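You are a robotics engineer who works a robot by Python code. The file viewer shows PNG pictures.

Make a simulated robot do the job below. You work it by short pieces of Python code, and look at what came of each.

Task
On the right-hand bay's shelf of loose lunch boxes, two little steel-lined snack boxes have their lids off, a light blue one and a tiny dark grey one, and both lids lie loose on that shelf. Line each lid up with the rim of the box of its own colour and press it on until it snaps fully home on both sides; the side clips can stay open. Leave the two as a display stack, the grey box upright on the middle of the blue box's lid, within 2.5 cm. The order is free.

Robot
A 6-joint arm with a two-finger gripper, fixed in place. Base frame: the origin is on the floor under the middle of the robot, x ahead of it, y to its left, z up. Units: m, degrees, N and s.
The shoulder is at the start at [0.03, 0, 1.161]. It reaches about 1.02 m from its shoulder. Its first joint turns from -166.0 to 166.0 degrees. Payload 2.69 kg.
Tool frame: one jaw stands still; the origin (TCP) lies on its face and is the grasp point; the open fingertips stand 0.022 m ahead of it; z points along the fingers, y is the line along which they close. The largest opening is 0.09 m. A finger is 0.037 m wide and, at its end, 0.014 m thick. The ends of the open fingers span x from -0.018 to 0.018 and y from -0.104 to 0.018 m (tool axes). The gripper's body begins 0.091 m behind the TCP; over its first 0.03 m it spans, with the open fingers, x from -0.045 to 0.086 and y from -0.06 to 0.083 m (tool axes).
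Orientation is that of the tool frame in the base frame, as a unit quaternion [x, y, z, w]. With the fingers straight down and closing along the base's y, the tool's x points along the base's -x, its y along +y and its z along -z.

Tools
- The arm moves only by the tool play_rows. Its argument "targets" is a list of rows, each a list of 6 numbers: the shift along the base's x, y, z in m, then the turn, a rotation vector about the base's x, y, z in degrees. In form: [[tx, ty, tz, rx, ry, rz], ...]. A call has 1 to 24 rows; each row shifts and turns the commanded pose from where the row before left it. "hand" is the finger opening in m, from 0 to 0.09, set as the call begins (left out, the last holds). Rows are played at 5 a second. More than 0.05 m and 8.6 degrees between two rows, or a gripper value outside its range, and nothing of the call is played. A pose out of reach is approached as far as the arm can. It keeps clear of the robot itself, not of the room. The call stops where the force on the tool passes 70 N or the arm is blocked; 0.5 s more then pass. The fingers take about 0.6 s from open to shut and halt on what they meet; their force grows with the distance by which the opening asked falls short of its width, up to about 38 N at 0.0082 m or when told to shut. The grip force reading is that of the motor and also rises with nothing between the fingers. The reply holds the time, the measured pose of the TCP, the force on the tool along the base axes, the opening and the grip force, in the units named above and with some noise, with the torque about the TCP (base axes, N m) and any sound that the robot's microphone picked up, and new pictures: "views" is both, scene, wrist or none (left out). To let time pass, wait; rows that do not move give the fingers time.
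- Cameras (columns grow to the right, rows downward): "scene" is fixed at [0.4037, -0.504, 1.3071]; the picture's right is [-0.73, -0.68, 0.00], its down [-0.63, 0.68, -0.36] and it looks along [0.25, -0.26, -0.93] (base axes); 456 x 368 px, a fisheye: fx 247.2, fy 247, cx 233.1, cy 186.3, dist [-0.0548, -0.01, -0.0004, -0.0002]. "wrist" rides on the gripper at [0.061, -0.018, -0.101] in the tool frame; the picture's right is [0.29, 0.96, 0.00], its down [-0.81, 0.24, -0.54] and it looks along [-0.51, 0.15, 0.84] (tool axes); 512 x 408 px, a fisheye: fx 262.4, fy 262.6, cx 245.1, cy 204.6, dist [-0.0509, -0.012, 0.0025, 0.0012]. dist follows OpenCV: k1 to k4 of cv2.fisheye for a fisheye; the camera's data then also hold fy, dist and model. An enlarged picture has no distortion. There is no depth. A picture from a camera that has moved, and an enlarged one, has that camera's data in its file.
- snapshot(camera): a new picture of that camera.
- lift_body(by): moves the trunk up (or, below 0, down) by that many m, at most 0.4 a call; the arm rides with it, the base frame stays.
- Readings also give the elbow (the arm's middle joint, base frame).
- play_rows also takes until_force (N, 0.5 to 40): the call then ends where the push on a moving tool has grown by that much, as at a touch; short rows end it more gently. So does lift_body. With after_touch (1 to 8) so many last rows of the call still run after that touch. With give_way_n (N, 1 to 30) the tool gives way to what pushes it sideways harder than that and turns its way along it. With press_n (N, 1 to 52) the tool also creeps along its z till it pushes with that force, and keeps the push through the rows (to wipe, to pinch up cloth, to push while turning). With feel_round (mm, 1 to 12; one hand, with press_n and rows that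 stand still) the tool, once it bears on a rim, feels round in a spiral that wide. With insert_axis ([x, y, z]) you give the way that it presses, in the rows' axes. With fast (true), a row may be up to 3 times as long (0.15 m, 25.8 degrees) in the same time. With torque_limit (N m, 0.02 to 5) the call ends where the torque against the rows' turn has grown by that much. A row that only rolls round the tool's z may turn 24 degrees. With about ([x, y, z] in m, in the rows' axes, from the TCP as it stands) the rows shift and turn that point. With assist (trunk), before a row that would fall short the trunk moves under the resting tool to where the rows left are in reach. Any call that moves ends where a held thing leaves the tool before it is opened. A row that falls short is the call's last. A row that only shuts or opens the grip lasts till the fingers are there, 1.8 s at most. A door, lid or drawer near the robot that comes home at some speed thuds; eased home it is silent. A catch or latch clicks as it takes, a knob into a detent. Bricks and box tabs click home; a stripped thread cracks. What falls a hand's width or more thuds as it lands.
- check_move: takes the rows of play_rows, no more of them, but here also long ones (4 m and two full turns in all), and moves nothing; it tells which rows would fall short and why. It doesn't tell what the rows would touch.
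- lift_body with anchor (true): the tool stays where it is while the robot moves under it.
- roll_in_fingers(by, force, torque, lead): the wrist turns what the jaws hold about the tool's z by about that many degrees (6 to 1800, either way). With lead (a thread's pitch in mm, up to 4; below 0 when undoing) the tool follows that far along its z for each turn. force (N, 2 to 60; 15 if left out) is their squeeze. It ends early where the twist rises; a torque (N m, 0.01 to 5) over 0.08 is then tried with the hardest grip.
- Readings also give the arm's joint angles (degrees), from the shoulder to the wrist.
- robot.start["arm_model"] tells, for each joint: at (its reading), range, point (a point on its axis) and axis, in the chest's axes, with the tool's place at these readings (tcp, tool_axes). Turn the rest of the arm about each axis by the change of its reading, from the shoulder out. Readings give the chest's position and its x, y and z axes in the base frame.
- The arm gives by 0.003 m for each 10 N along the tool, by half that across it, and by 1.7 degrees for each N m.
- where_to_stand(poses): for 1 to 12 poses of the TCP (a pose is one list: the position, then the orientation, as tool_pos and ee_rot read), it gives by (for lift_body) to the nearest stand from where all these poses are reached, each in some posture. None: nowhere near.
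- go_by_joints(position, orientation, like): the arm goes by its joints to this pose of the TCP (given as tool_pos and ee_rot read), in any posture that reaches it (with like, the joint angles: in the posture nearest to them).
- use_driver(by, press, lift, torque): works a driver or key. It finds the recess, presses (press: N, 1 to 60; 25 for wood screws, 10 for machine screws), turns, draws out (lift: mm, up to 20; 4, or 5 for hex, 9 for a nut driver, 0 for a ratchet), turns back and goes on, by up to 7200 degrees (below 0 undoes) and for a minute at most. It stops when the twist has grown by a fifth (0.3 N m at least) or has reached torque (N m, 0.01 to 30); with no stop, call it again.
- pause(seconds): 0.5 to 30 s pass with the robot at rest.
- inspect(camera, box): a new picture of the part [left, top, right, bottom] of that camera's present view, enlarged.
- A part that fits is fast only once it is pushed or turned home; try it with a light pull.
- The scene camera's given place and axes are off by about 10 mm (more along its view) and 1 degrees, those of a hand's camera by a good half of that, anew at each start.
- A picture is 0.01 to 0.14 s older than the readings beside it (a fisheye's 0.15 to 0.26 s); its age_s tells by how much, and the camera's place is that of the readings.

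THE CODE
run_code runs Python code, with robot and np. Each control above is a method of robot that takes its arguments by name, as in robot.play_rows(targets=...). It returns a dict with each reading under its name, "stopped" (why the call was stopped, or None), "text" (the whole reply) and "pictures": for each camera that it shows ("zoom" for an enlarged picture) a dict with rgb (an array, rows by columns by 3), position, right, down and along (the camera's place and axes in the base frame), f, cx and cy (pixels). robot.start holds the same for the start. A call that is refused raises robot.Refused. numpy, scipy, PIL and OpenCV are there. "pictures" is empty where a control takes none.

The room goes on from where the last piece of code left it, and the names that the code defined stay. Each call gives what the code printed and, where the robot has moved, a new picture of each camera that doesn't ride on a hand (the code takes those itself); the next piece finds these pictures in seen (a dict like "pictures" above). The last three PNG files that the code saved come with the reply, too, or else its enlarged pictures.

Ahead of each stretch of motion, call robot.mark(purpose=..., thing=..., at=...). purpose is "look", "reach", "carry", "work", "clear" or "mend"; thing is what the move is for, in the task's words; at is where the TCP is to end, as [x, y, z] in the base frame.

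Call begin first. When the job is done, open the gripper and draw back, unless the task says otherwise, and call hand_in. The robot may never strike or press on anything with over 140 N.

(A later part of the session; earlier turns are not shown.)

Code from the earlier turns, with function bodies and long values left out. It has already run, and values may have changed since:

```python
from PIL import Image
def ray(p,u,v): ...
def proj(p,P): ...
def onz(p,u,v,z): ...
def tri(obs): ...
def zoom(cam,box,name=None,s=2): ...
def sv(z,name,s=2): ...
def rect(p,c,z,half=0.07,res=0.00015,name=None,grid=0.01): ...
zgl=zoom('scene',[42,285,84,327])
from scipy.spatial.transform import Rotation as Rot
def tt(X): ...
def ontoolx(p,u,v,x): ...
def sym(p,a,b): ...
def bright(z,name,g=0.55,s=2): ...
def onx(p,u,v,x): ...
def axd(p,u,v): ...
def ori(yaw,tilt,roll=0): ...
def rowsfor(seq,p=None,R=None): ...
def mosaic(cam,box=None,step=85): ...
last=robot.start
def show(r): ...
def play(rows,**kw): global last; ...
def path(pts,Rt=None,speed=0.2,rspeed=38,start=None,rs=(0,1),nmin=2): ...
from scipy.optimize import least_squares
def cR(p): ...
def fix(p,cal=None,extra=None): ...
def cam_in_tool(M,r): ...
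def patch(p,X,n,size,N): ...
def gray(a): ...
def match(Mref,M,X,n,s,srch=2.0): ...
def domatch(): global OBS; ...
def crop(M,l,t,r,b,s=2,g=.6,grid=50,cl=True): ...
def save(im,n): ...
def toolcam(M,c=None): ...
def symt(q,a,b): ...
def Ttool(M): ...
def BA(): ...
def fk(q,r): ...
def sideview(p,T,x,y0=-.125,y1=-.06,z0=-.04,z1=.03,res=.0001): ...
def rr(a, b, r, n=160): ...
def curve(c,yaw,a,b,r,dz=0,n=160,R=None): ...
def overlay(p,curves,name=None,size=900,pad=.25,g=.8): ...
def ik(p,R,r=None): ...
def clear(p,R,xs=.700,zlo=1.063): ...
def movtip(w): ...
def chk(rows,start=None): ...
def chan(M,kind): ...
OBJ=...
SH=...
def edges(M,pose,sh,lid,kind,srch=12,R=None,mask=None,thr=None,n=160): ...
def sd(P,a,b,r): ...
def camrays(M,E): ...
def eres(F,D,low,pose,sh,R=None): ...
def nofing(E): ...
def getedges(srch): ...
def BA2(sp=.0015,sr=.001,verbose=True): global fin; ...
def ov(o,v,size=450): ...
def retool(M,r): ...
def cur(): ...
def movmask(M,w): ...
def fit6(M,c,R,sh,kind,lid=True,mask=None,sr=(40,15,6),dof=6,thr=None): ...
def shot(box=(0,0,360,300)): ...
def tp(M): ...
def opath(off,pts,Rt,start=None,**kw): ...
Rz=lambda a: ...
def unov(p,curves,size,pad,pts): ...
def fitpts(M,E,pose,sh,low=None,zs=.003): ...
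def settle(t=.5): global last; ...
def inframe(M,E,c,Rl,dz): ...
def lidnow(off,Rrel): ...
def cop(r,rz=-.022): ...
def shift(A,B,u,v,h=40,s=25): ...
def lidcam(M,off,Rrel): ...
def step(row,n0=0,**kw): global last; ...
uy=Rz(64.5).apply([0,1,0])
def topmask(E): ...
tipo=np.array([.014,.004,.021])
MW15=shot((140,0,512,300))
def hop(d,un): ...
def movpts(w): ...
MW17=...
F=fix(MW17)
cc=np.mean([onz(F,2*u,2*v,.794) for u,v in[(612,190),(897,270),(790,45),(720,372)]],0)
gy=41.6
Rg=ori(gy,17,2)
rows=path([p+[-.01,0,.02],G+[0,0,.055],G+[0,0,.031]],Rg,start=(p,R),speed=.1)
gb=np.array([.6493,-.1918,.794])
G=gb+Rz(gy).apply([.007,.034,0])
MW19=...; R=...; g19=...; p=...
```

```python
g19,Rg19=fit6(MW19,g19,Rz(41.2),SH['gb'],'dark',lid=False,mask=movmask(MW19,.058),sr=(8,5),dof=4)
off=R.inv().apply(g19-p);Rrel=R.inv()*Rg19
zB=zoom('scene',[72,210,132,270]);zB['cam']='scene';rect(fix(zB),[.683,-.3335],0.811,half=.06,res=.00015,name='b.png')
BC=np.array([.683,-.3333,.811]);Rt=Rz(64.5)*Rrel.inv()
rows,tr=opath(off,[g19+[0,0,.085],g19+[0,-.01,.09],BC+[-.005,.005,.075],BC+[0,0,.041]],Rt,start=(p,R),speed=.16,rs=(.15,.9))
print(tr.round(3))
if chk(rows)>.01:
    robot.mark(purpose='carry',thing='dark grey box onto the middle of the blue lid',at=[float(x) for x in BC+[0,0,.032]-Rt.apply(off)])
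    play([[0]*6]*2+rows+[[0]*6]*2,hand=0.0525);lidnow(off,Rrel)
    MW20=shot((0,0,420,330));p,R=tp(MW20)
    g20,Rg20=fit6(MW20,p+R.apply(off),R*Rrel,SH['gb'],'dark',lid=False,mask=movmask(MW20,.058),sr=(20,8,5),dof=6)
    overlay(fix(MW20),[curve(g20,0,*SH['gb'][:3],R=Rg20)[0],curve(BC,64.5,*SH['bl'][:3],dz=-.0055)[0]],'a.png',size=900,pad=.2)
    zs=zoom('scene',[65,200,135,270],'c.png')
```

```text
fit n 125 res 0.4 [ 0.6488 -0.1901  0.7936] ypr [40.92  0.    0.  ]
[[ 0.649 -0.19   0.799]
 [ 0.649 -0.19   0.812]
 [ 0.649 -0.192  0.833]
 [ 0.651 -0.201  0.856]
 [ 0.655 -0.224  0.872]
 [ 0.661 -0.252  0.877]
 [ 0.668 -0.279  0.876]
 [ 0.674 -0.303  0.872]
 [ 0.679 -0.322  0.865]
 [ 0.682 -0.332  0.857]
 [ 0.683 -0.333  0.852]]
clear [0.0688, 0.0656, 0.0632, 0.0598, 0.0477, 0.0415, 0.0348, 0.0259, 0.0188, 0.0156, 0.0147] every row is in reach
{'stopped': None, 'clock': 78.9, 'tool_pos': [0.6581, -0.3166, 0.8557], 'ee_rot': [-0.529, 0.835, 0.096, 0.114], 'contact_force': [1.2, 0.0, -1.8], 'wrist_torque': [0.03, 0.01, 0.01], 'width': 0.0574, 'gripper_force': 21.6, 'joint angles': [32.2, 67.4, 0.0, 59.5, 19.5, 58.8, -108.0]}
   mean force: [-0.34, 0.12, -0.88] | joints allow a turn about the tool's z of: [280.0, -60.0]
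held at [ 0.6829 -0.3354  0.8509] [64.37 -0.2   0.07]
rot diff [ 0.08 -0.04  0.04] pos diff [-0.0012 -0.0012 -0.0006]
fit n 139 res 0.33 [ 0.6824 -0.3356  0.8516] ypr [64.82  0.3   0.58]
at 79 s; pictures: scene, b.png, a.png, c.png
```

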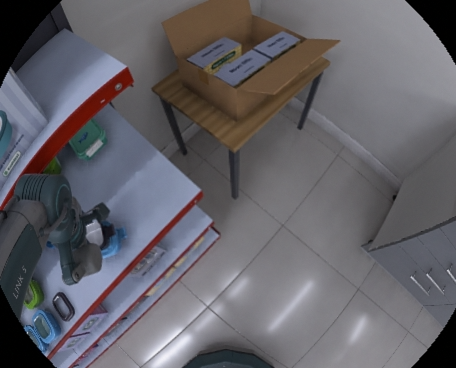

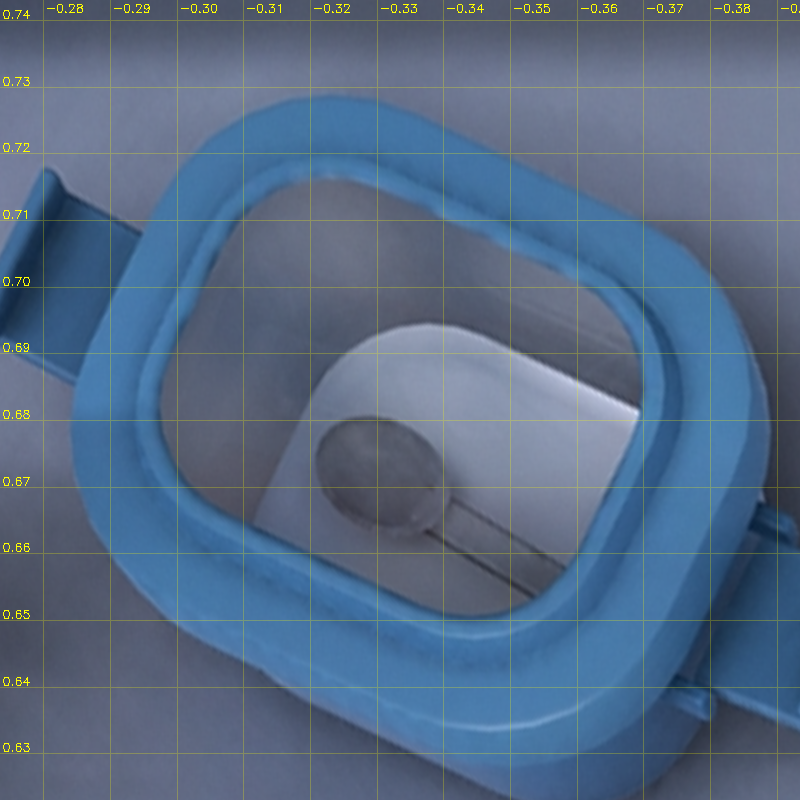

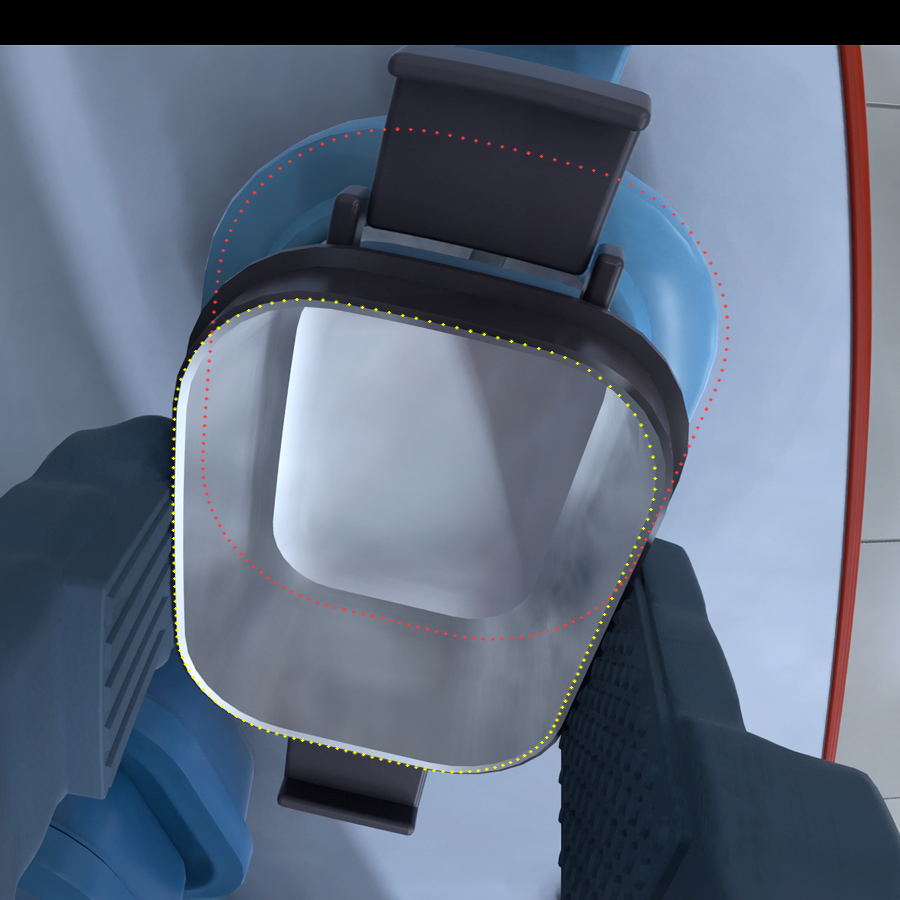

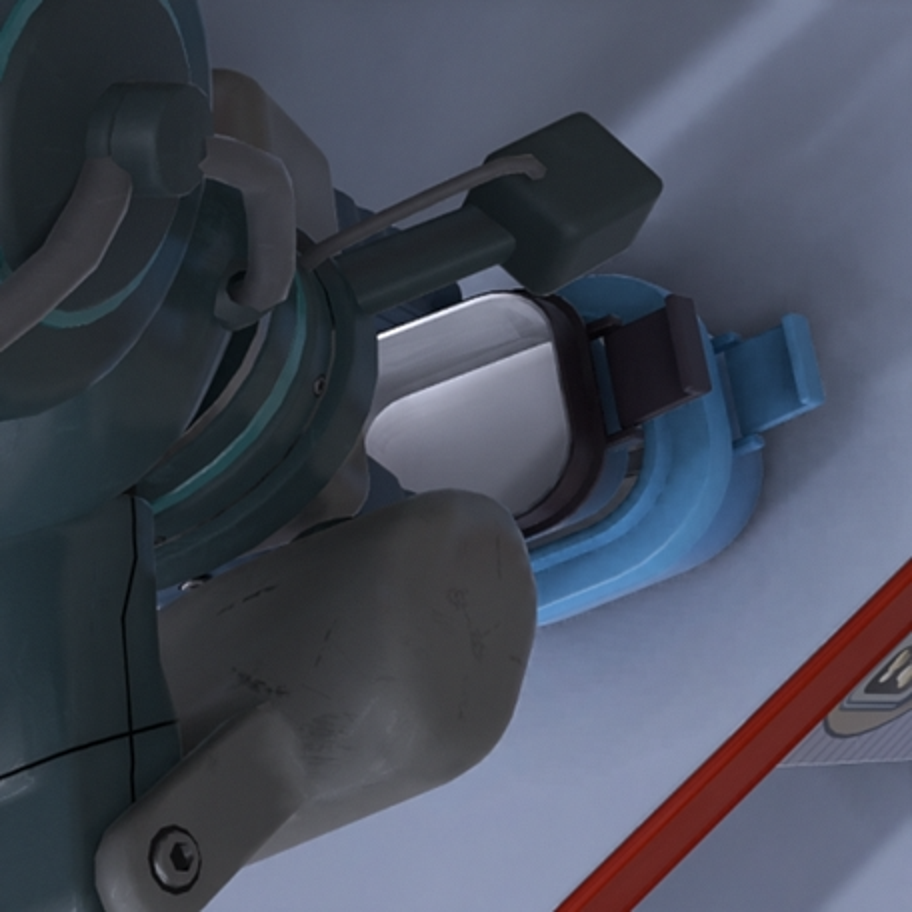

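```python
play([[.0008,.0008,-.0025,0,0,0]]*2+[[0,0,-.001,0,0,0]]*8,until_force=3);c=lidnow(off,Rrel)
if last['stopped'] and abs(c[2]-.843)<.003:
    robot.mark(purpose='clear',thing='let go of the dark grey box',at=[float(x) for x in np.array(last['tool_pos'])+uy*.004])
    play([[0]*6,np.r_[uy*.004,0,0,0],[0]*6,[0]*6],hand=0.076)
    MW21=shot((0,0,420,330));p,R=tp(MW21)
    g21,Rg21=fit6(MW21,c,Rz(64.5),SH['gb'],'dark',lid=False,mask=movmask(MW21,.076),sr=(20,8,5),dof=4)
    overlay(fix(MW21),[curve(g21,0,*SH['gb'][:3],R=Rg21)[0],curve(BC,64.5,*SH['bl'][:3],dz=-.0055)[0]],'a.png',size=900,pad=.2)
for M in(MW15,MW17): fit6(M,OBJ['gl'][:3],Rz(0),SH['gl'],'dark',mask=nofing,sr=(20,8,5),dof=4)
rect(fix(MW17),[.66,-.06],0.772,half=.08,res=.00017,name='b.png');
```

```text
{'stopped': "stopped in row 8: the force on the tool changed by as much as was asked; the commanded pose now lies on the row's line, as far along as the tool got", 'clock': 80.9, 'tool_pos': [0.6609, -0.3157, 0.8479], 'ee_rot': [-0.529, 0.835, 0.096, 0.114], 'contact_force': [-0.9, -0.7, -0.7], 'wrist_torque': [-0.03, 0.01, 0.03], 'width': 0.0574, 'gripper_force': 21.0, 'joint angles': [32.1, 68.3, 0.0, 58.8, 19.5, 58.6, -107.9]}
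   joints allow a turn about the tool's z of: [280.0, -60.0] | stopped in row 8: the force on the tool changed by as much as was asked; the commanded pose now lies on the row's line, as far along as the tool got
held at [ 0.6857 -0.3345  0.8431] [64.37 -0.2   0.07]
{'stopped': None, 'clock': 82.3, 'tool_pos': [0.6569, -0.3131, 0.8477], 'ee_rot': [-0.53, 0.835, 0.096, 0.115], 'contact_force': [0.8, 0.1, 0.3], 'wrist_torque': [-0.01, -0.01, 0.03], 'width': 0.0756, 'gripper_force': 0.0, 'joint angles': [32.1, 67.7, 0.0, 60.1, 19.7, 57.9, -108.3]}
   mean force: [0.14, 0.1, 0.22] | joints allow a turn about the tool's z of: [280.0, -60.0]
rot diff [-0.01  0.19 -0.06] pos diff [-0.0003 -0.0014 -0.0012]
fit n 223 res 0.2 [ 0.6848 -0.3341  0.8429] ypr [64.75  0.    0.  ]
fit n 235 res 0.19 [ 0.6589 -0.0808  0.7698] ypr [-0.44  0.    0.  ]
fit n 179 res 0.1 [ 0.6604 -0.0827  0.7732] ypr [-0.07  0.    0.  ]
at 82 s; pictures: scene, a.png, b.png
```

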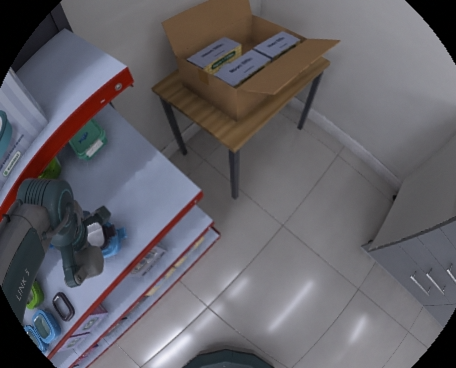

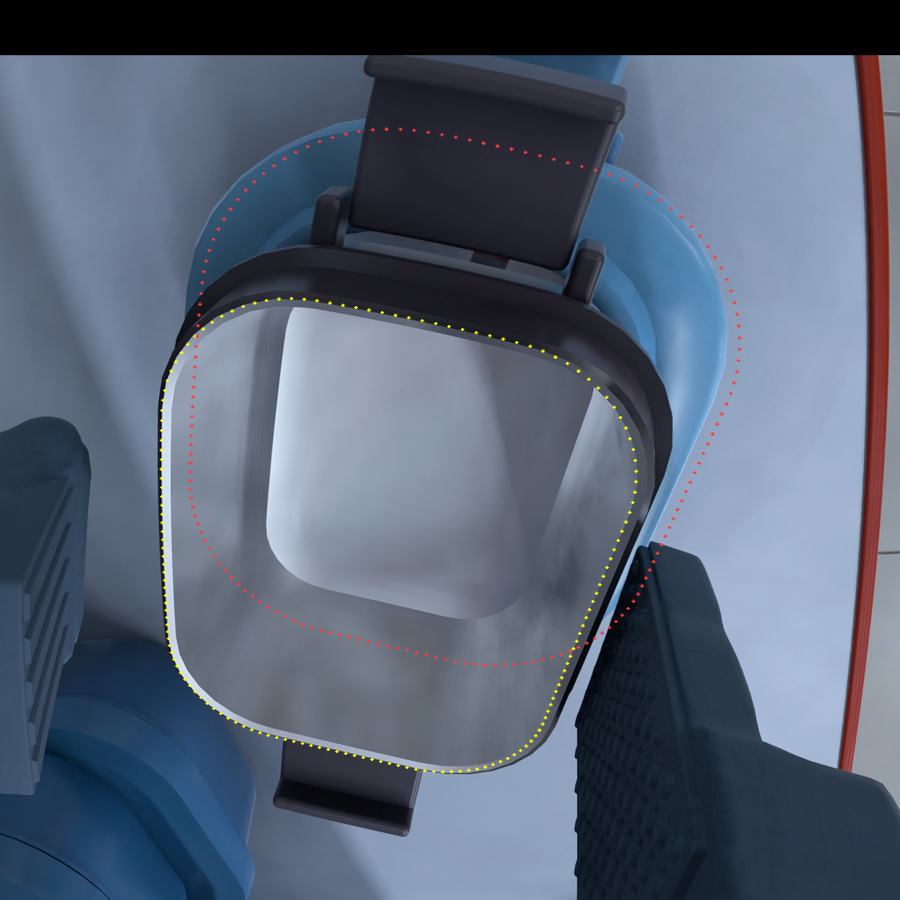

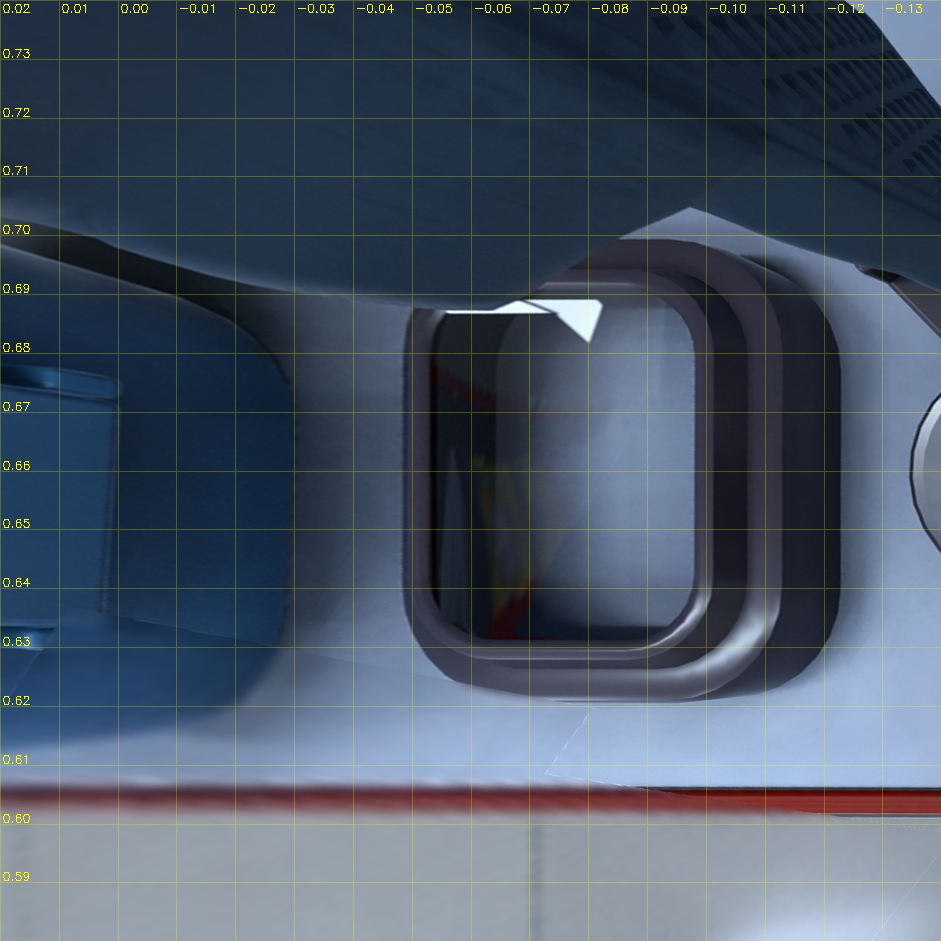

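```python
gl=np.array([.6595,-.082,.772]);Rg=ori(90,15,6);G=gl+Rz(90).apply([.005,.0405,0]);G[2]=.7875
rel=Rz(-90).apply(G-gl);print('place',clear(np.array([.685,-.334,.846])+Rz(-25.25).apply(rel),ori(-25.25,15,6)))
rows=path([p+[0,0,.06],p+[-.01,0,.075],G+[-.02,-.03,.115],G+[0,0,.075],G+[0,0,.03]],Rg,start=(p,R),speed=.2,rs=(.2,.9))
q=p.copy();Q=R
for r in rows: q=q+r[:3];Q=Rot.from_rotvec(r[3:],degrees=True)*Q;P=q+Q.apply(movpts(.088));print(P[P[:,2].argmin()].round(3),(q+Q.apply(tipo)).round(3))
if chk(rows)>.008:
    robot.mark(purpose='reach',thing='dark grey lid',at=[float(x) for x in G])
    play(rows+[[0]*6]*2,hand=0.088)
    MW22=shot((0,0,420,330));p,R=tp(MW22);print(p,G)
    g22,Rg22=fit6(MW22,gl,Rz(0),SH['gl'],'dark',mask=movmask(MW22,.088),sr=(25,8,5),dof=4)
    Image.fromarray(MW22['rgb']).resize((1024,816)).save('a.png');zS=zoom('scene',[65,200,135,270],'b.png');zS['cam']='scene'
```

```text
place (0.0115, array([26., 62.,  0., 71., 11., 32., -9.]), np.float64(0.0))
[ 0.74  -0.369  0.837] [ 0.649 -0.318  0.83 ]
[ 0.739 -0.367  0.854] [ 0.648 -0.316  0.847]
[ 0.734 -0.355  0.875] [ 0.643 -0.304  0.868]
[ 0.727 -0.322  0.884] [ 0.635 -0.275  0.878]
[ 0.722 -0.28   0.884] [ 0.627 -0.24   0.878]
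[ 0.718 -0.236  0.879] [ 0.62  -0.203  0.874]
[ 0.715 -0.191  0.869] [ 0.614 -0.166  0.865]
[ 0.713 -0.15   0.855] [ 0.611 -0.132  0.853]
[ 0.713 -0.117  0.838] [ 0.61  -0.105  0.836]
[ 0.715 -0.097  0.817] [ 0.611 -0.09   0.817]
[ 0.716 -0.093  0.801] [ 0.612 -0.085  0.8  ]
[ 0.716 -0.093  0.795] [ 0.613 -0.085  0.794]
clear [0.0159, 0.0168, 0.0218, 0.022, 0.0219, 0.0267, 0.0249, 0.0217, 0.0169, 0.0126, 0.012, 0.0132] every row is in reach
{'stopped': None, 'clock': 85.2, 'tool_pos': [0.6204, -0.076, 0.8172], 'ee_rot': [-0.697, 0.703, 0.128, 0.057], 'contact_force': [-0.6, -0.3, 0.9], 'wrist_torque': [0.02, -0.01, 0.02], 'width': 0.0876, 'gripper_force': 0.0, 'joint angles': [12.6, 60.0, 0.0, 83.9, 18.8, 46.2, -116.1]}
   mean force: [-0.02, -0.31, -0.24] | joints allow a turn about the tool's z of: [280.0, -50.0]
rot diff [-0.03 -0.12 -0.25] pos diff [-0.0008 -0.0013 -0.0009]
[ 0.6204 -0.076   0.8172] [ 0.619  -0.077   0.7875]
fit n 234 res 0.76 [ 0.6612 -0.0824  0.7712] ypr [0.13 0.   0.  ]
at 85 s; pictures: scene, a.png, b.png
```

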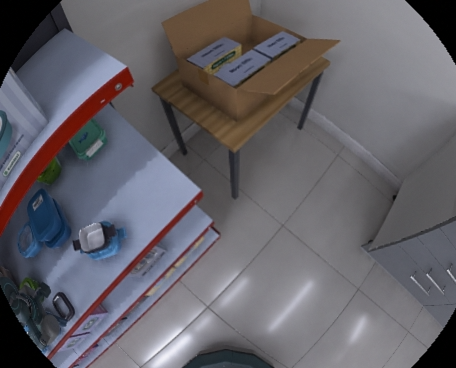

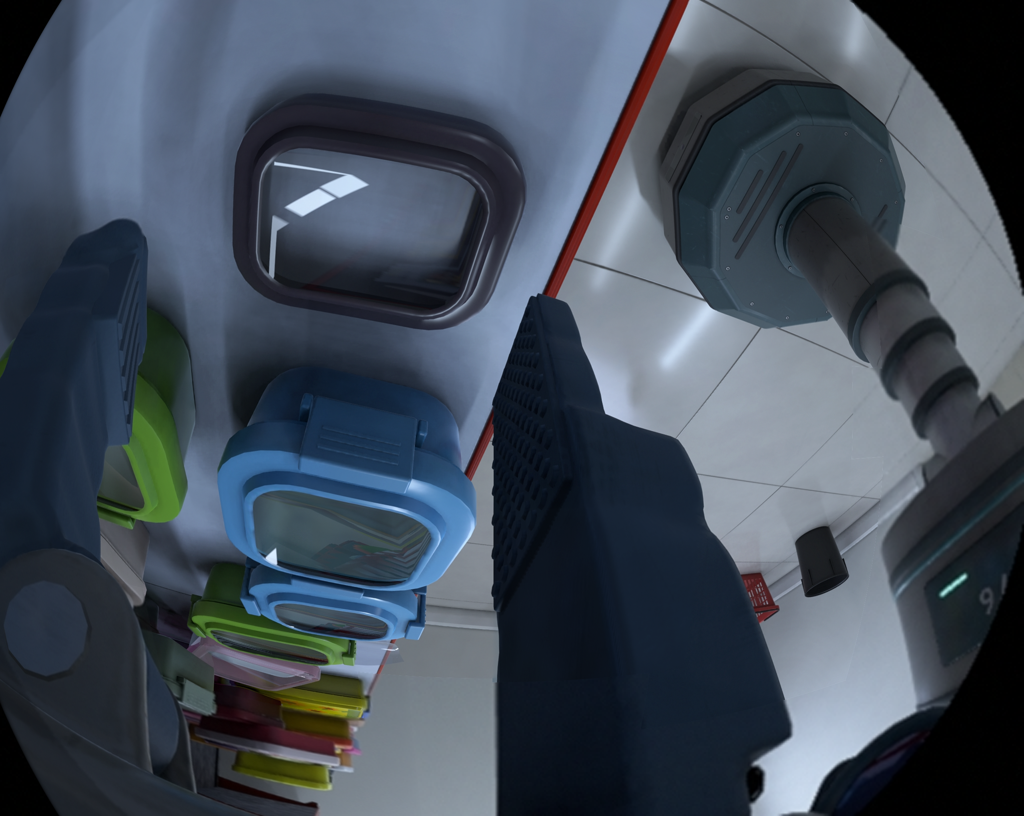

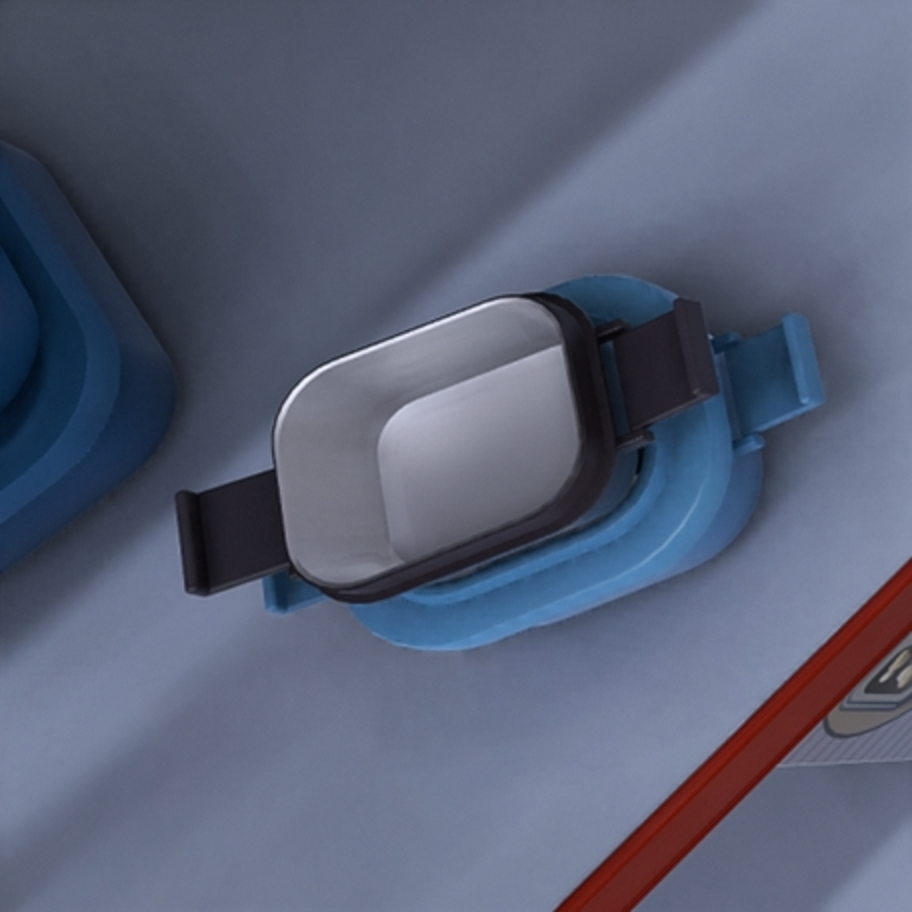

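```python
def fitshape(Ms,pose,sh,kind,lid):
    poses=[np.array(pose,float) for M in Ms];sh=sh.copy()
    for srch in(15,8,5):
        dat=[]
        for (M,mk),po in zip(Ms,poses):
            E,low=edges(M,po,sh,lid,kind,srch,mask=mk,n=240);dat.append((fix(M),camrays(M,E),low))
        def f(x):
            r=[[(x[3]-sh[3])/.0003]]
            for i,(F,D,low) in enumerate(dat):
                po=x[4+4*i:8+4*i]*[1,1,1,1000];r+=[eres(F,D,low,po,x[:4])/.003,(po-pose)/[.002,.002,.001,.5]]
            return np.concatenate(r)
        s=least_squares(f,np.r_[sh,np.concatenate([po/[1,1,1,1000] for po in poses])],loss='soft_l1',x_scale=.001);sh=s.x[:4];poses=[s.x[4+4*i:8+4*i]*[1,1,1,1000] for i in range(len(Ms))]
    print(sh.round(4),np.array(poses).round(4),np.median(np.abs(s.fun)));return sh,poses
sh,po=fitshape([(MW22,nofing),(MW17,nofing),(zgl,None)],np.array([.660,-.0823,.772,0]),SH['gl'],'dark',True)
SH['gl']=sh;g22=po[0]
overlay(fix(MW22),[curve(g22[:3],g22[3],*sh[:3])[0],curve(g22[:3],g22[3],*sh[:3],dz=-sh[3])[0]],'a.png',size=900,pad=.1,g=.6)
gS,RgS=fit6(zS,[.684,-.334,.843],Rz(64.7),SH['gb'],'dark',lid=False,sr=(10,5),dof=4)
o=fix(zS)['position'];gS=o+(gS-o)*(.8432-o[2])/(gS[2]-o[2]);print(gS)
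```

```text
[0.0399 0.0337 0.0207 0.0061] [[ 0.6613 -0.0818  0.7693  0.0171]
 [ 0.6604 -0.0794  0.767  -0.2116]
 [ 0.6579 -0.0839  0.7722  0.0375]] 0.1739212458036635
fit n 240 res 0.2 [ 0.6825 -0.3333  0.8437] ypr [64.69  0.    0.  ]
[ 0.6828152  -0.33314302  0.8432    ]
at 85 s; pictures: a.png
```

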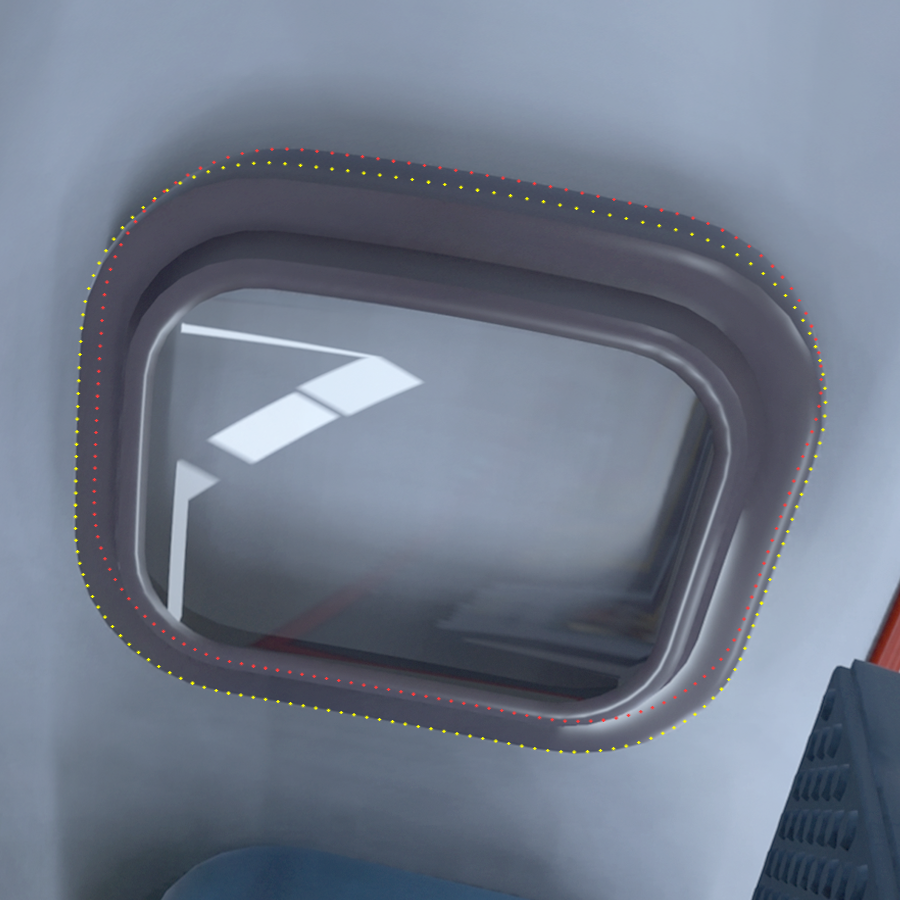

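```python
gl=np.array([.6612,-.082,.772]);Rg=ori(90,16.5,6);G=gl+Rz(90).apply([.005,.0408,0]);G[2]=.7875
rows=path([G+[0,0,.003]],Rg,start=(p,R),speed=.05,rs=(0,.7))+[[0,0,-.0015,0,0,0]]*2+[[0]*6]*2
play(rows,until_force=4)
MW23=shot((0,0,340,260));p,R=tp(MW23)
g23,_=fit6(MW23,g22[:3],Rz(0),SH['gl'],'dark',mask=movmask(MW23,.088),sr=(25,8,5),dof=4)
print('tcp rel',Rz(-90).apply(p-g23).round(4),'fix tip z',(p+R.apply(tipo))[2],'mov low',(p+R.apply(movpts(.079)*[.75,1,1]))[:,2].min())
Image.fromarray(MW23['rgb']).resize((1024,816)).save('a.png')
```

```text
{'stopped': None, 'clock': 87.5, 'tool_pos': [0.6179, -0.0766, 0.7878], 'ee_rot': [-0.695, 0.703, 0.14, 0.061], 'contact_force': [0.6, 0.1, 0.6], 'wrist_torque': [0.03, 0.0, 0.03], 'width': 0.0876, 'gripper_force': 0.1, 'joint angles': [13.2, 63.8, 0.0, 81.7, 20.3, 46.1, -118.1]}
   mean force: [-0.49, -0.29, -0.28] | joints allow a turn about the tool's z of: [290.0, -50.0]
rot diff [ 0.05 -0.04 -0.07] pos diff [-0.0016 -0.0006 -0.0002]
fit n 214 res 0.5 [ 0.6607 -0.0817  0.7709] ypr [0.2 0.  0. ]
tcp rel [0.0051 0.0428 0.0169] fix tip z 0.7642934373109831 mov low 0.7614366876764611
at 87 s; pictures: scene, a.png
```

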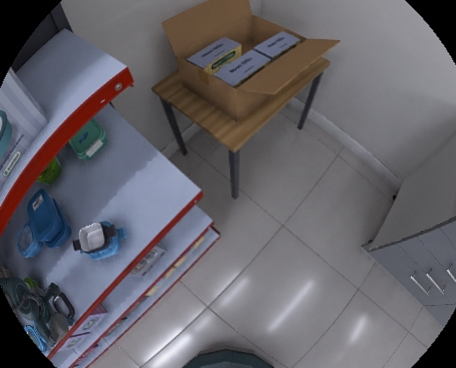

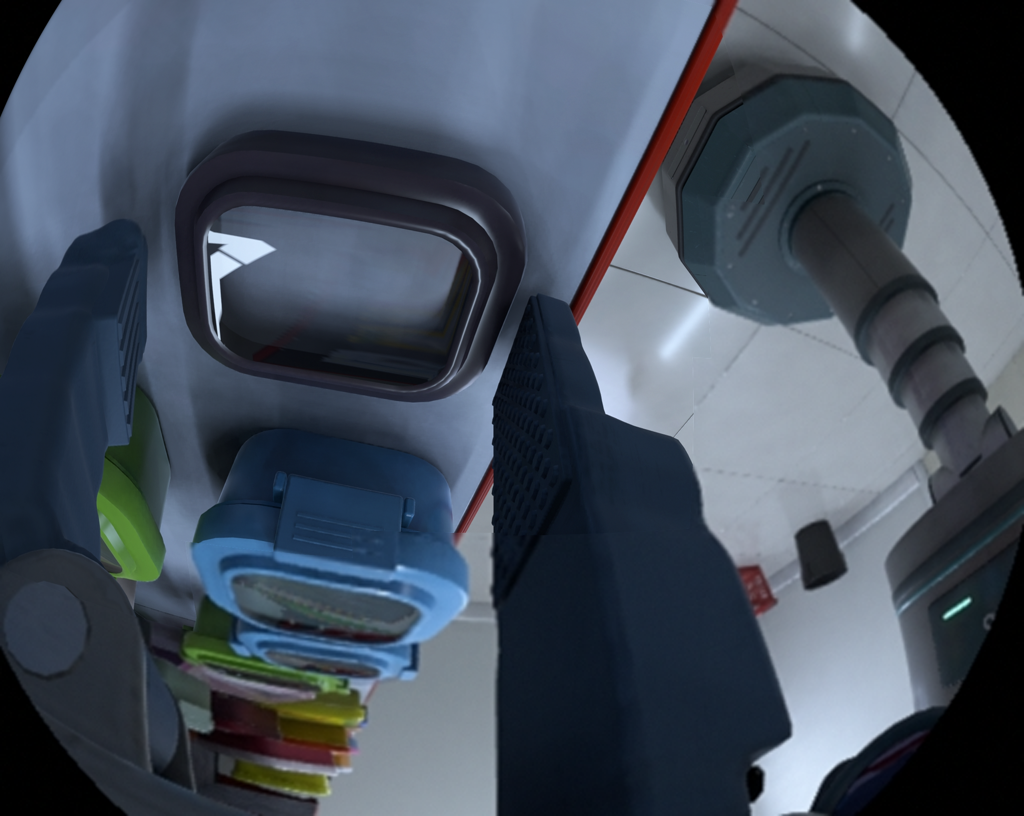

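```python
play([[.004,0,-.0005,0,0,0]]+[[0]*6]*4,hand=0.066)
MW24=shot((0,0,340,260));p,R=tp(MW24)
g24,Rg24=fit6(MW24,g23,Rz(0),SH['gl'],'dark',mask=movmask(MW24,.079),sr=(25,8,5),dof=6)
rect(fix(MW24),[.661,-.082],0.772,half=.05,res=.0001,name='a.png');rect(fix(MW23),[.661,-.082],0.772,half=.05,res=.0001,name='b.png');
```

```text
{'stopped': None, 'clock': 88.5, 'tool_pos': [0.6217, -0.0771, 0.7878], 'ee_rot': [-0.695, 0.704, 0.135, 0.062], 'contact_force': [1.3, 0.1, 1.7], 'wrist_torque': [0.07, 0.0, -0.01], 'width': 0.0771, 'gripper_force': 38.0, 'joint angles': [13.1, 63.9, 0.0, 81.2, 20.2, 46.0, -117.9]}
   mean force: [0.45, -0.25, 1.17] | joints allow a turn about the tool's z of: [290.0, -50.0]
rot diff [ 0.08 -0.04 -0.05] pos diff [-0.0028 -0.0008 -0.0003]
fit n 175 res 0.18 [ 0.6602 -0.0816  0.7698] ypr [-0.51 -0.75  1.35]
at 89 s; pictures: scene, a.png, b.png
```

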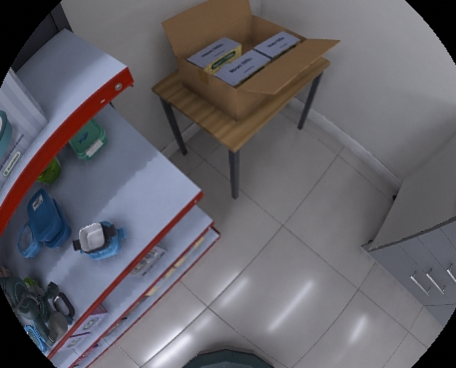

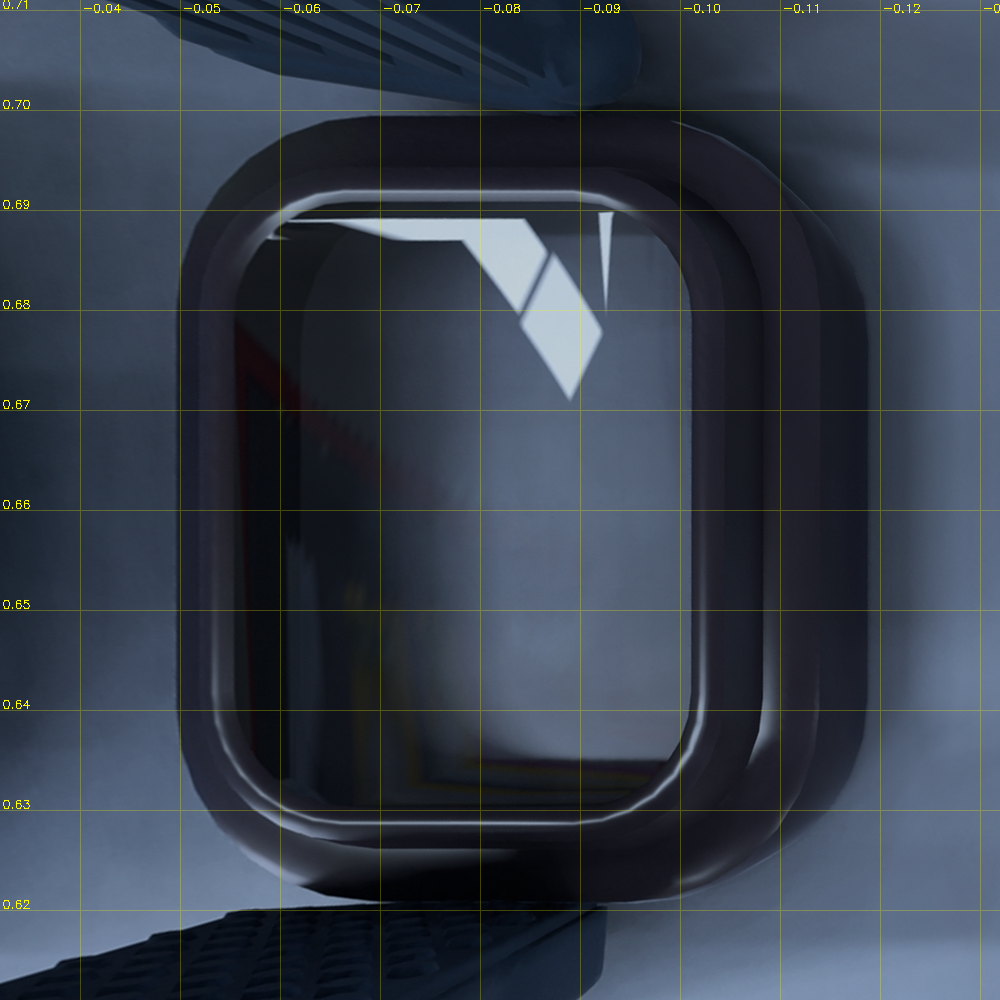

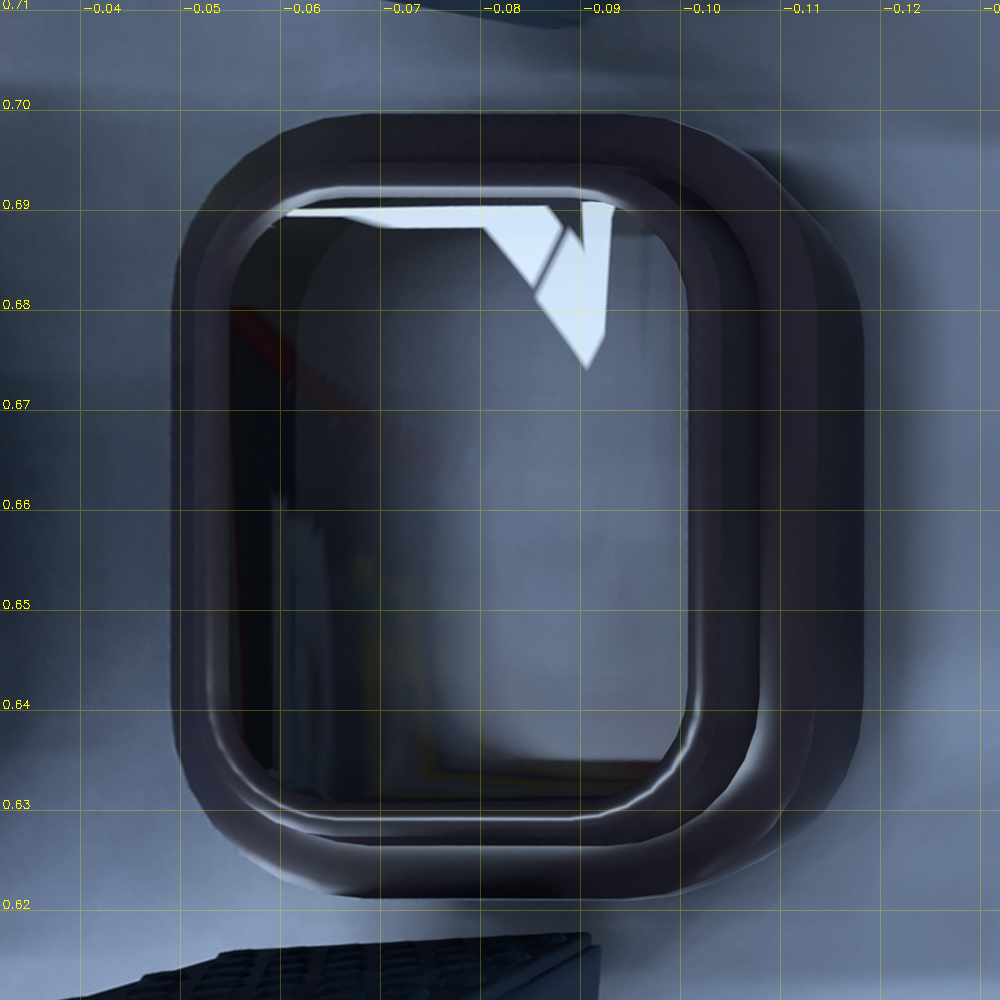

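```python
SH['gl']=np.array([.0394,.0323,.0195,.009]);c=np.array([.6603,-.0815,.7715]);off=R.inv().apply(c-p);Rrel=R.inv()*Rz(180);Rt=Rz(64.7)*Rrel.inv()
T=np.array([.6838,-.3336,.843])
rows,tr=opath(off,[c+[-.003,0,.10],c+[-.015,-.03,.125],T+[-.015,.03,.07],T+[0,0,.05],T+[0,0,.026]],Rt,start=(p,R),speed=.2,rspeed=42.5,rs=(.04,.97))
print(len(rows),tr.round(3)[::2],np.abs(rows).max(0))
if chk(rows)>.008:
    robot.mark(purpose='carry',thing='dark grey lid onto the dark grey box',at=[float(x) for x in T+[0,0,.002]-Rt.apply(off)])
    play(rows);settle();c=lidnow(off,Rrel)
    MW25=shot((0,0,380,300));p,R=tp(MW25);c=p+R.apply(off);Rl=R*Rrel
    cs=[curve(c,0,*SH['gl'][:3],R=Rl)[0],curve(T,64.7,*SH['gb'][:3])[0],curve(c,0,*SH['gl'][:3],R=Rl,dz=-.009)[0]]
    overlay(fix(MW25),cs,'a.png',size=1200,pad=.2,g=.6)
    zs=zoom('scene',[72,208,125,262]);zs['cam']='scene';cs3=[cs[0],curve(gS,64.7,*SH['gb'][:3])[0],cs[2]];overlay(fix(zs),cs3,'b.png',size=900,pad=.25,g=.6)
```

```text
22 [[ 0.66  -0.082  0.774]
 [ 0.66  -0.082  0.789]
 [ 0.658 -0.086  0.815]
 [ 0.657 -0.102  0.848]
 [ 0.657 -0.136  0.873]
 [ 0.659 -0.179  0.887]
 [ 0.664 -0.224  0.894]
 [ 0.67  -0.266  0.896]
 [ 0.676 -0.301  0.893]
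 [ 0.681 -0.326  0.883]
 [ 0.684 -0.334  0.871]] [0.00815722 0.0210368  0.01617609 0.         0.         8.42979246]
clear [0.0243, 0.0207, 0.017, 0.0169, 0.021, 0.0278, 0.0346, 0.0409, 0.0399, 0.0323, 0.0273, 0.0244, 0.0234, 0.0237, 0.0212, 0.0055, 0.004, 0.0078, 0.0121, 0.011, 0.014, 0.014] every row is in reach
at 89 s; pictures: scene
```

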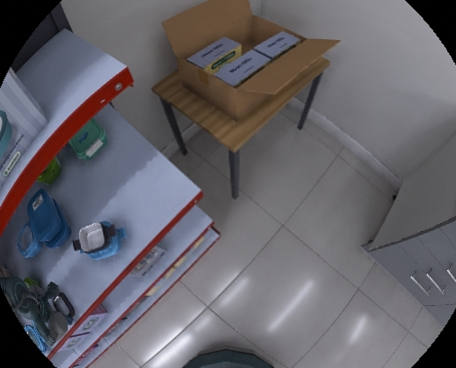

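```python
rows,tr=opath(off,[c+[-.003,0,.09],c+[-.02,-.03,.11],T+[-.025,.03,.05],T+[-.002,0,.036],T+[0,0,.025]],Rt,start=(p,R),speed=.2,rspeed=42.5,rs=(.04,.97))
print(len(rows),tr.round(3)[::2],np.abs(rows).max(0))
if chk(rows)>.008:
    robot.mark(purpose='carry',thing='dark grey lid onto the dark grey box',at=[float(x) for x in T+[0,0,.002]-Rt.apply(off)])
    play(rows);settle();c=lidnow(off,Rrel)
    MW25=shot((0,0,380,300));p,R=tp(MW25);c=p+R.apply(off);Rl=R*Rrel
    cs=[curve(c,0,*SH['gl'][:3],R=Rl)[0],curve(T,64.7,*SH['gb'][:3])[0],curve(c,0,*SH['gl'][:3],R=Rl,dz=-.009)[0]]
    overlay(fix(MW25),cs,'a.png',size=1200,pad=.2,g=.6)
    zs=zoom('scene',[72,208,125,262]);zs['cam']='scene';cs3=[cs[0],curve(gS,64.7,*SH['gb'][:3])[0],cs[2]];overlay(fix(zs),cs3,'b.png',size=900,pad=.25,g=.6)
```

```text
22 [[ 0.66  -0.082  0.773]
 [ 0.66  -0.082  0.788]
 [ 0.658 -0.087  0.813]
 [ 0.655 -0.105  0.842]
 [ 0.653 -0.139  0.862]
 [ 0.655 -0.181  0.874]
 [ 0.659 -0.224  0.879]
 [ 0.664 -0.264  0.881]
 [ 0.671 -0.298  0.88 ]
 [ 0.678 -0.322  0.876]
 [ 0.683 -0.333  0.87 ]] [0.00808371 0.01997266 0.01482647 0.         0.         8.42979246]
clear [0.0243, 0.021, 0.0175, 0.0177, 0.0217, 0.0289, 0.0364, 0.0433, 0.049, 0.0452, 0.0414, 0.0393, 0.0383, 0.0383, 0.0306, 0.0186, 0.0163, 0.0179, 0.017, 0.0146, 0.0145, 0.014] every row is in reach
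{'stopped': None, 'clock': 93.2, 'tool_pos': [0.7061, -0.3002, 0.8848], 'ee_rot': [0.222, 0.963, 0.018, 0.15], 'contact_force': [-1.1, 0.0, -0.1], 'wrist_torque': [0.02, 0.03, 0.0], 'width': 0.0771, 'gripper_force': 38.1, 'joint angles': [25.8, 58.4, 0.0, 74.3, 11.0, 31.2, -8.5]}
   joints allow a turn about the tool's z of: [180.0, -160.0]
{'stopped': None, 'clock': 93.7, 'tool_pos': [0.7059, -0.3, 0.8848], 'ee_rot': [0.222, 0.963, 0.018, 0.15], 'contact_force': [-0.1, -0.9, 0.3], 'wrist_torque': [-0.02, 0.01, -0.02], 'width': 0.0771, 'gripper_force': 38.1, 'joint angles': [25.8, 58.3, 0.0, 74.4, 11.1, 31.2, -8.5]}
   mean force: [0.37, -0.21, -0.16]
held at [ 0.6855 -0.3331  0.8685] [64.78  0.11 -0.3 ]
rot diff [-0.06  0.14 -0.06] pos diff [-0.0012  0.0001  0.0007]
at 94 s; pictures: scene, a.png, b.png
```

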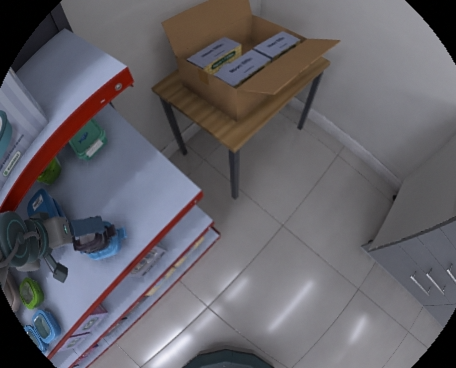

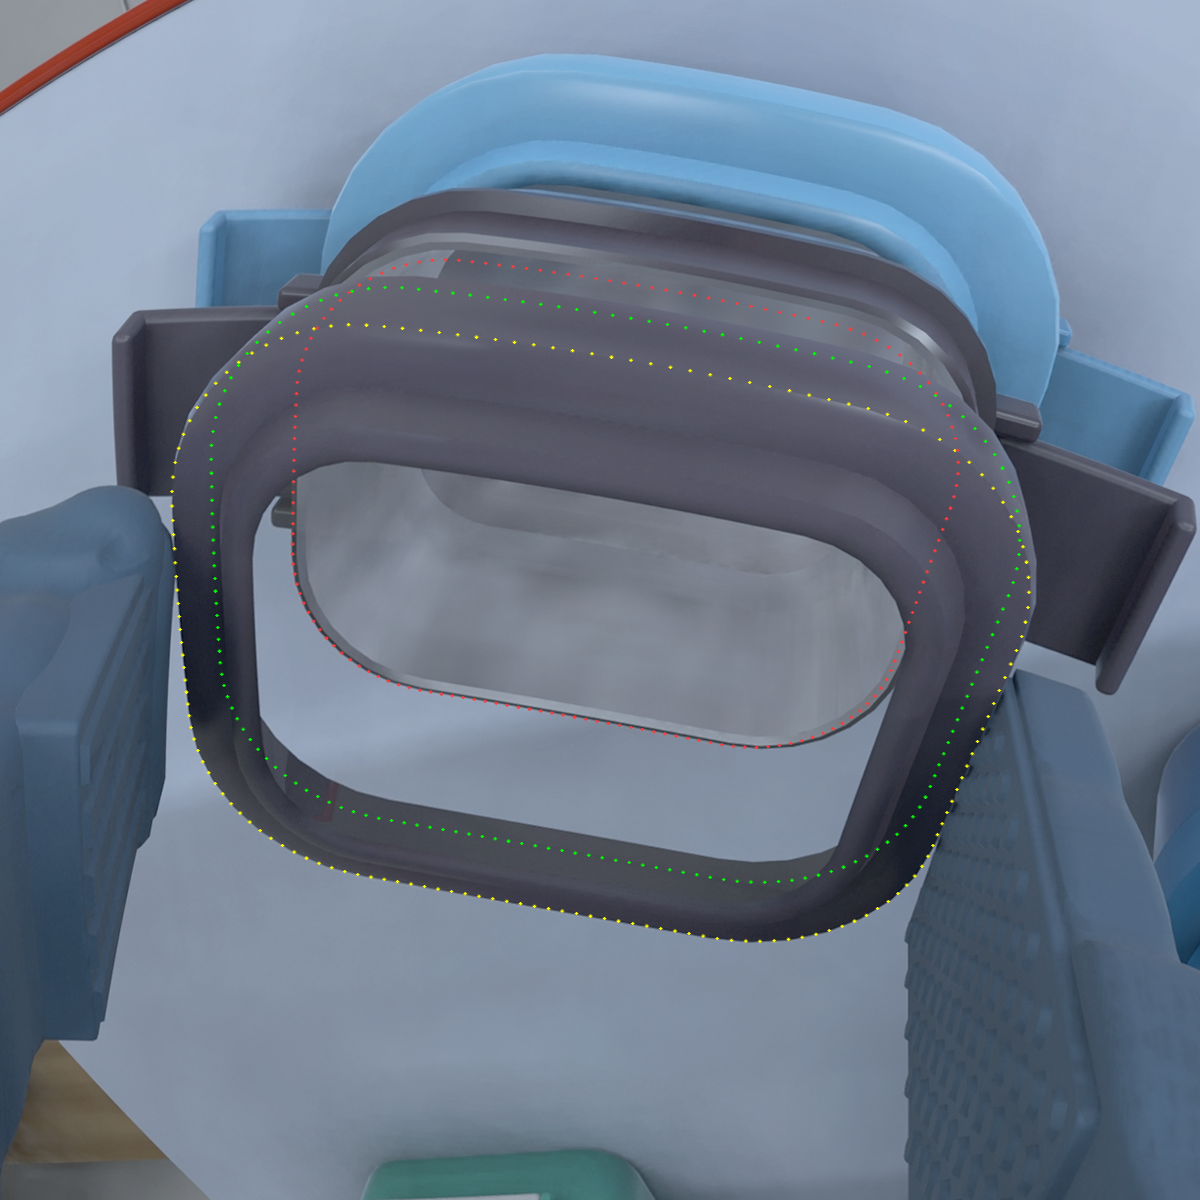

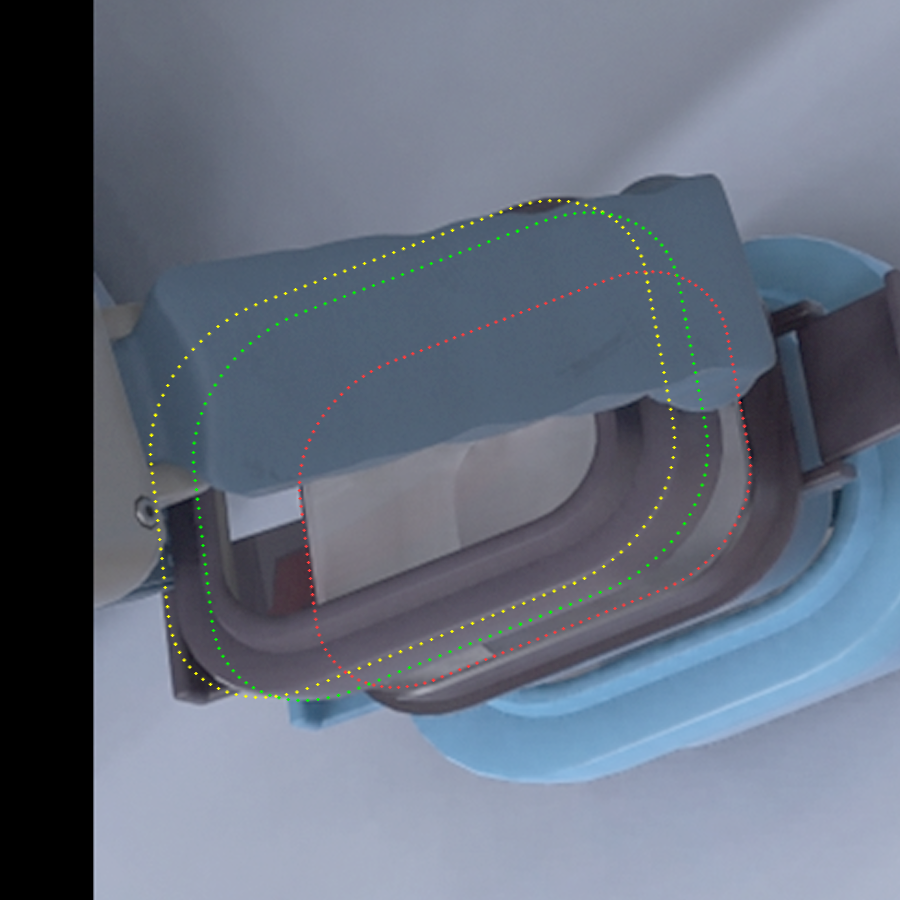

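```python
E=unov(fix(MW25),cs,1200,.2,[(352,272),(400,243),(440,233),(520,239),(620,256),(720,275),(820,296),(880,311),(925,332),(950,362),(297,490),(297,560),(306,605),(333,643),(378,675),(430,690),(550,711),(680,734),(760,745),(812,742),(858,720),(888,685)])
gb25=fitpts(MW25,E,np.r_[T,64.7],SH['gb']+[.0002,.0002,0,0]);print('lid',c,'need',gb25[:2]-c[:2])
E2=unov(fix(zs),cs3,900,.25,[(719,425),(720,470),(705,510),(680,545),(640,575),(560,607),(470,642),(390,672),(330,695),(290,698)])
ls=fitpts(zs,E2,np.r_[c[:2],.8432+c[2]-gb25[2],64.7],np.array([.040,.033,.020,.0095]),np.ones(10,bool),zs=.0001);print('scene need',gS[:2]-ls[:2])
overlay(fix(MW25),[curve(gb25[:3],gb25[3],*SH['gb'][:3])[0]],'a.png',size=900,pad=.15,g=.6);overlay(fix(zs),[curve(ls[:3],ls[3],.040,.033,.020,dz=-.0095,n=60)[0]],'b.png',size=900,pad=.15,g=.6);
```

```text
[ 0.6811 -0.3309  0.8463 64.6228] [-1.1  0.3  1.2  1.4  0.4 -0.1 -0.2  0.1  1.2 -0.8 -2.3 -2.1  0.2  0.9  1.3  1.1  1.1  0.7 -0.2  0.4 -1.1 -4.2  1.1 -0. ]
lid [ 0.68546274 -0.33310492  0.86863236] need [-0.00437122  0.00224978]
[ 0.6871 -0.3338  0.8656 64.5652] [-0.2  0.2  0.2  0.3 -0.  -0.2 -0.3 -0.5  0.1  0.6  0.  -0.1]
scene need [-0.00426469  0.00062702]
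at 94 s; pictures: a.png, b.png
```

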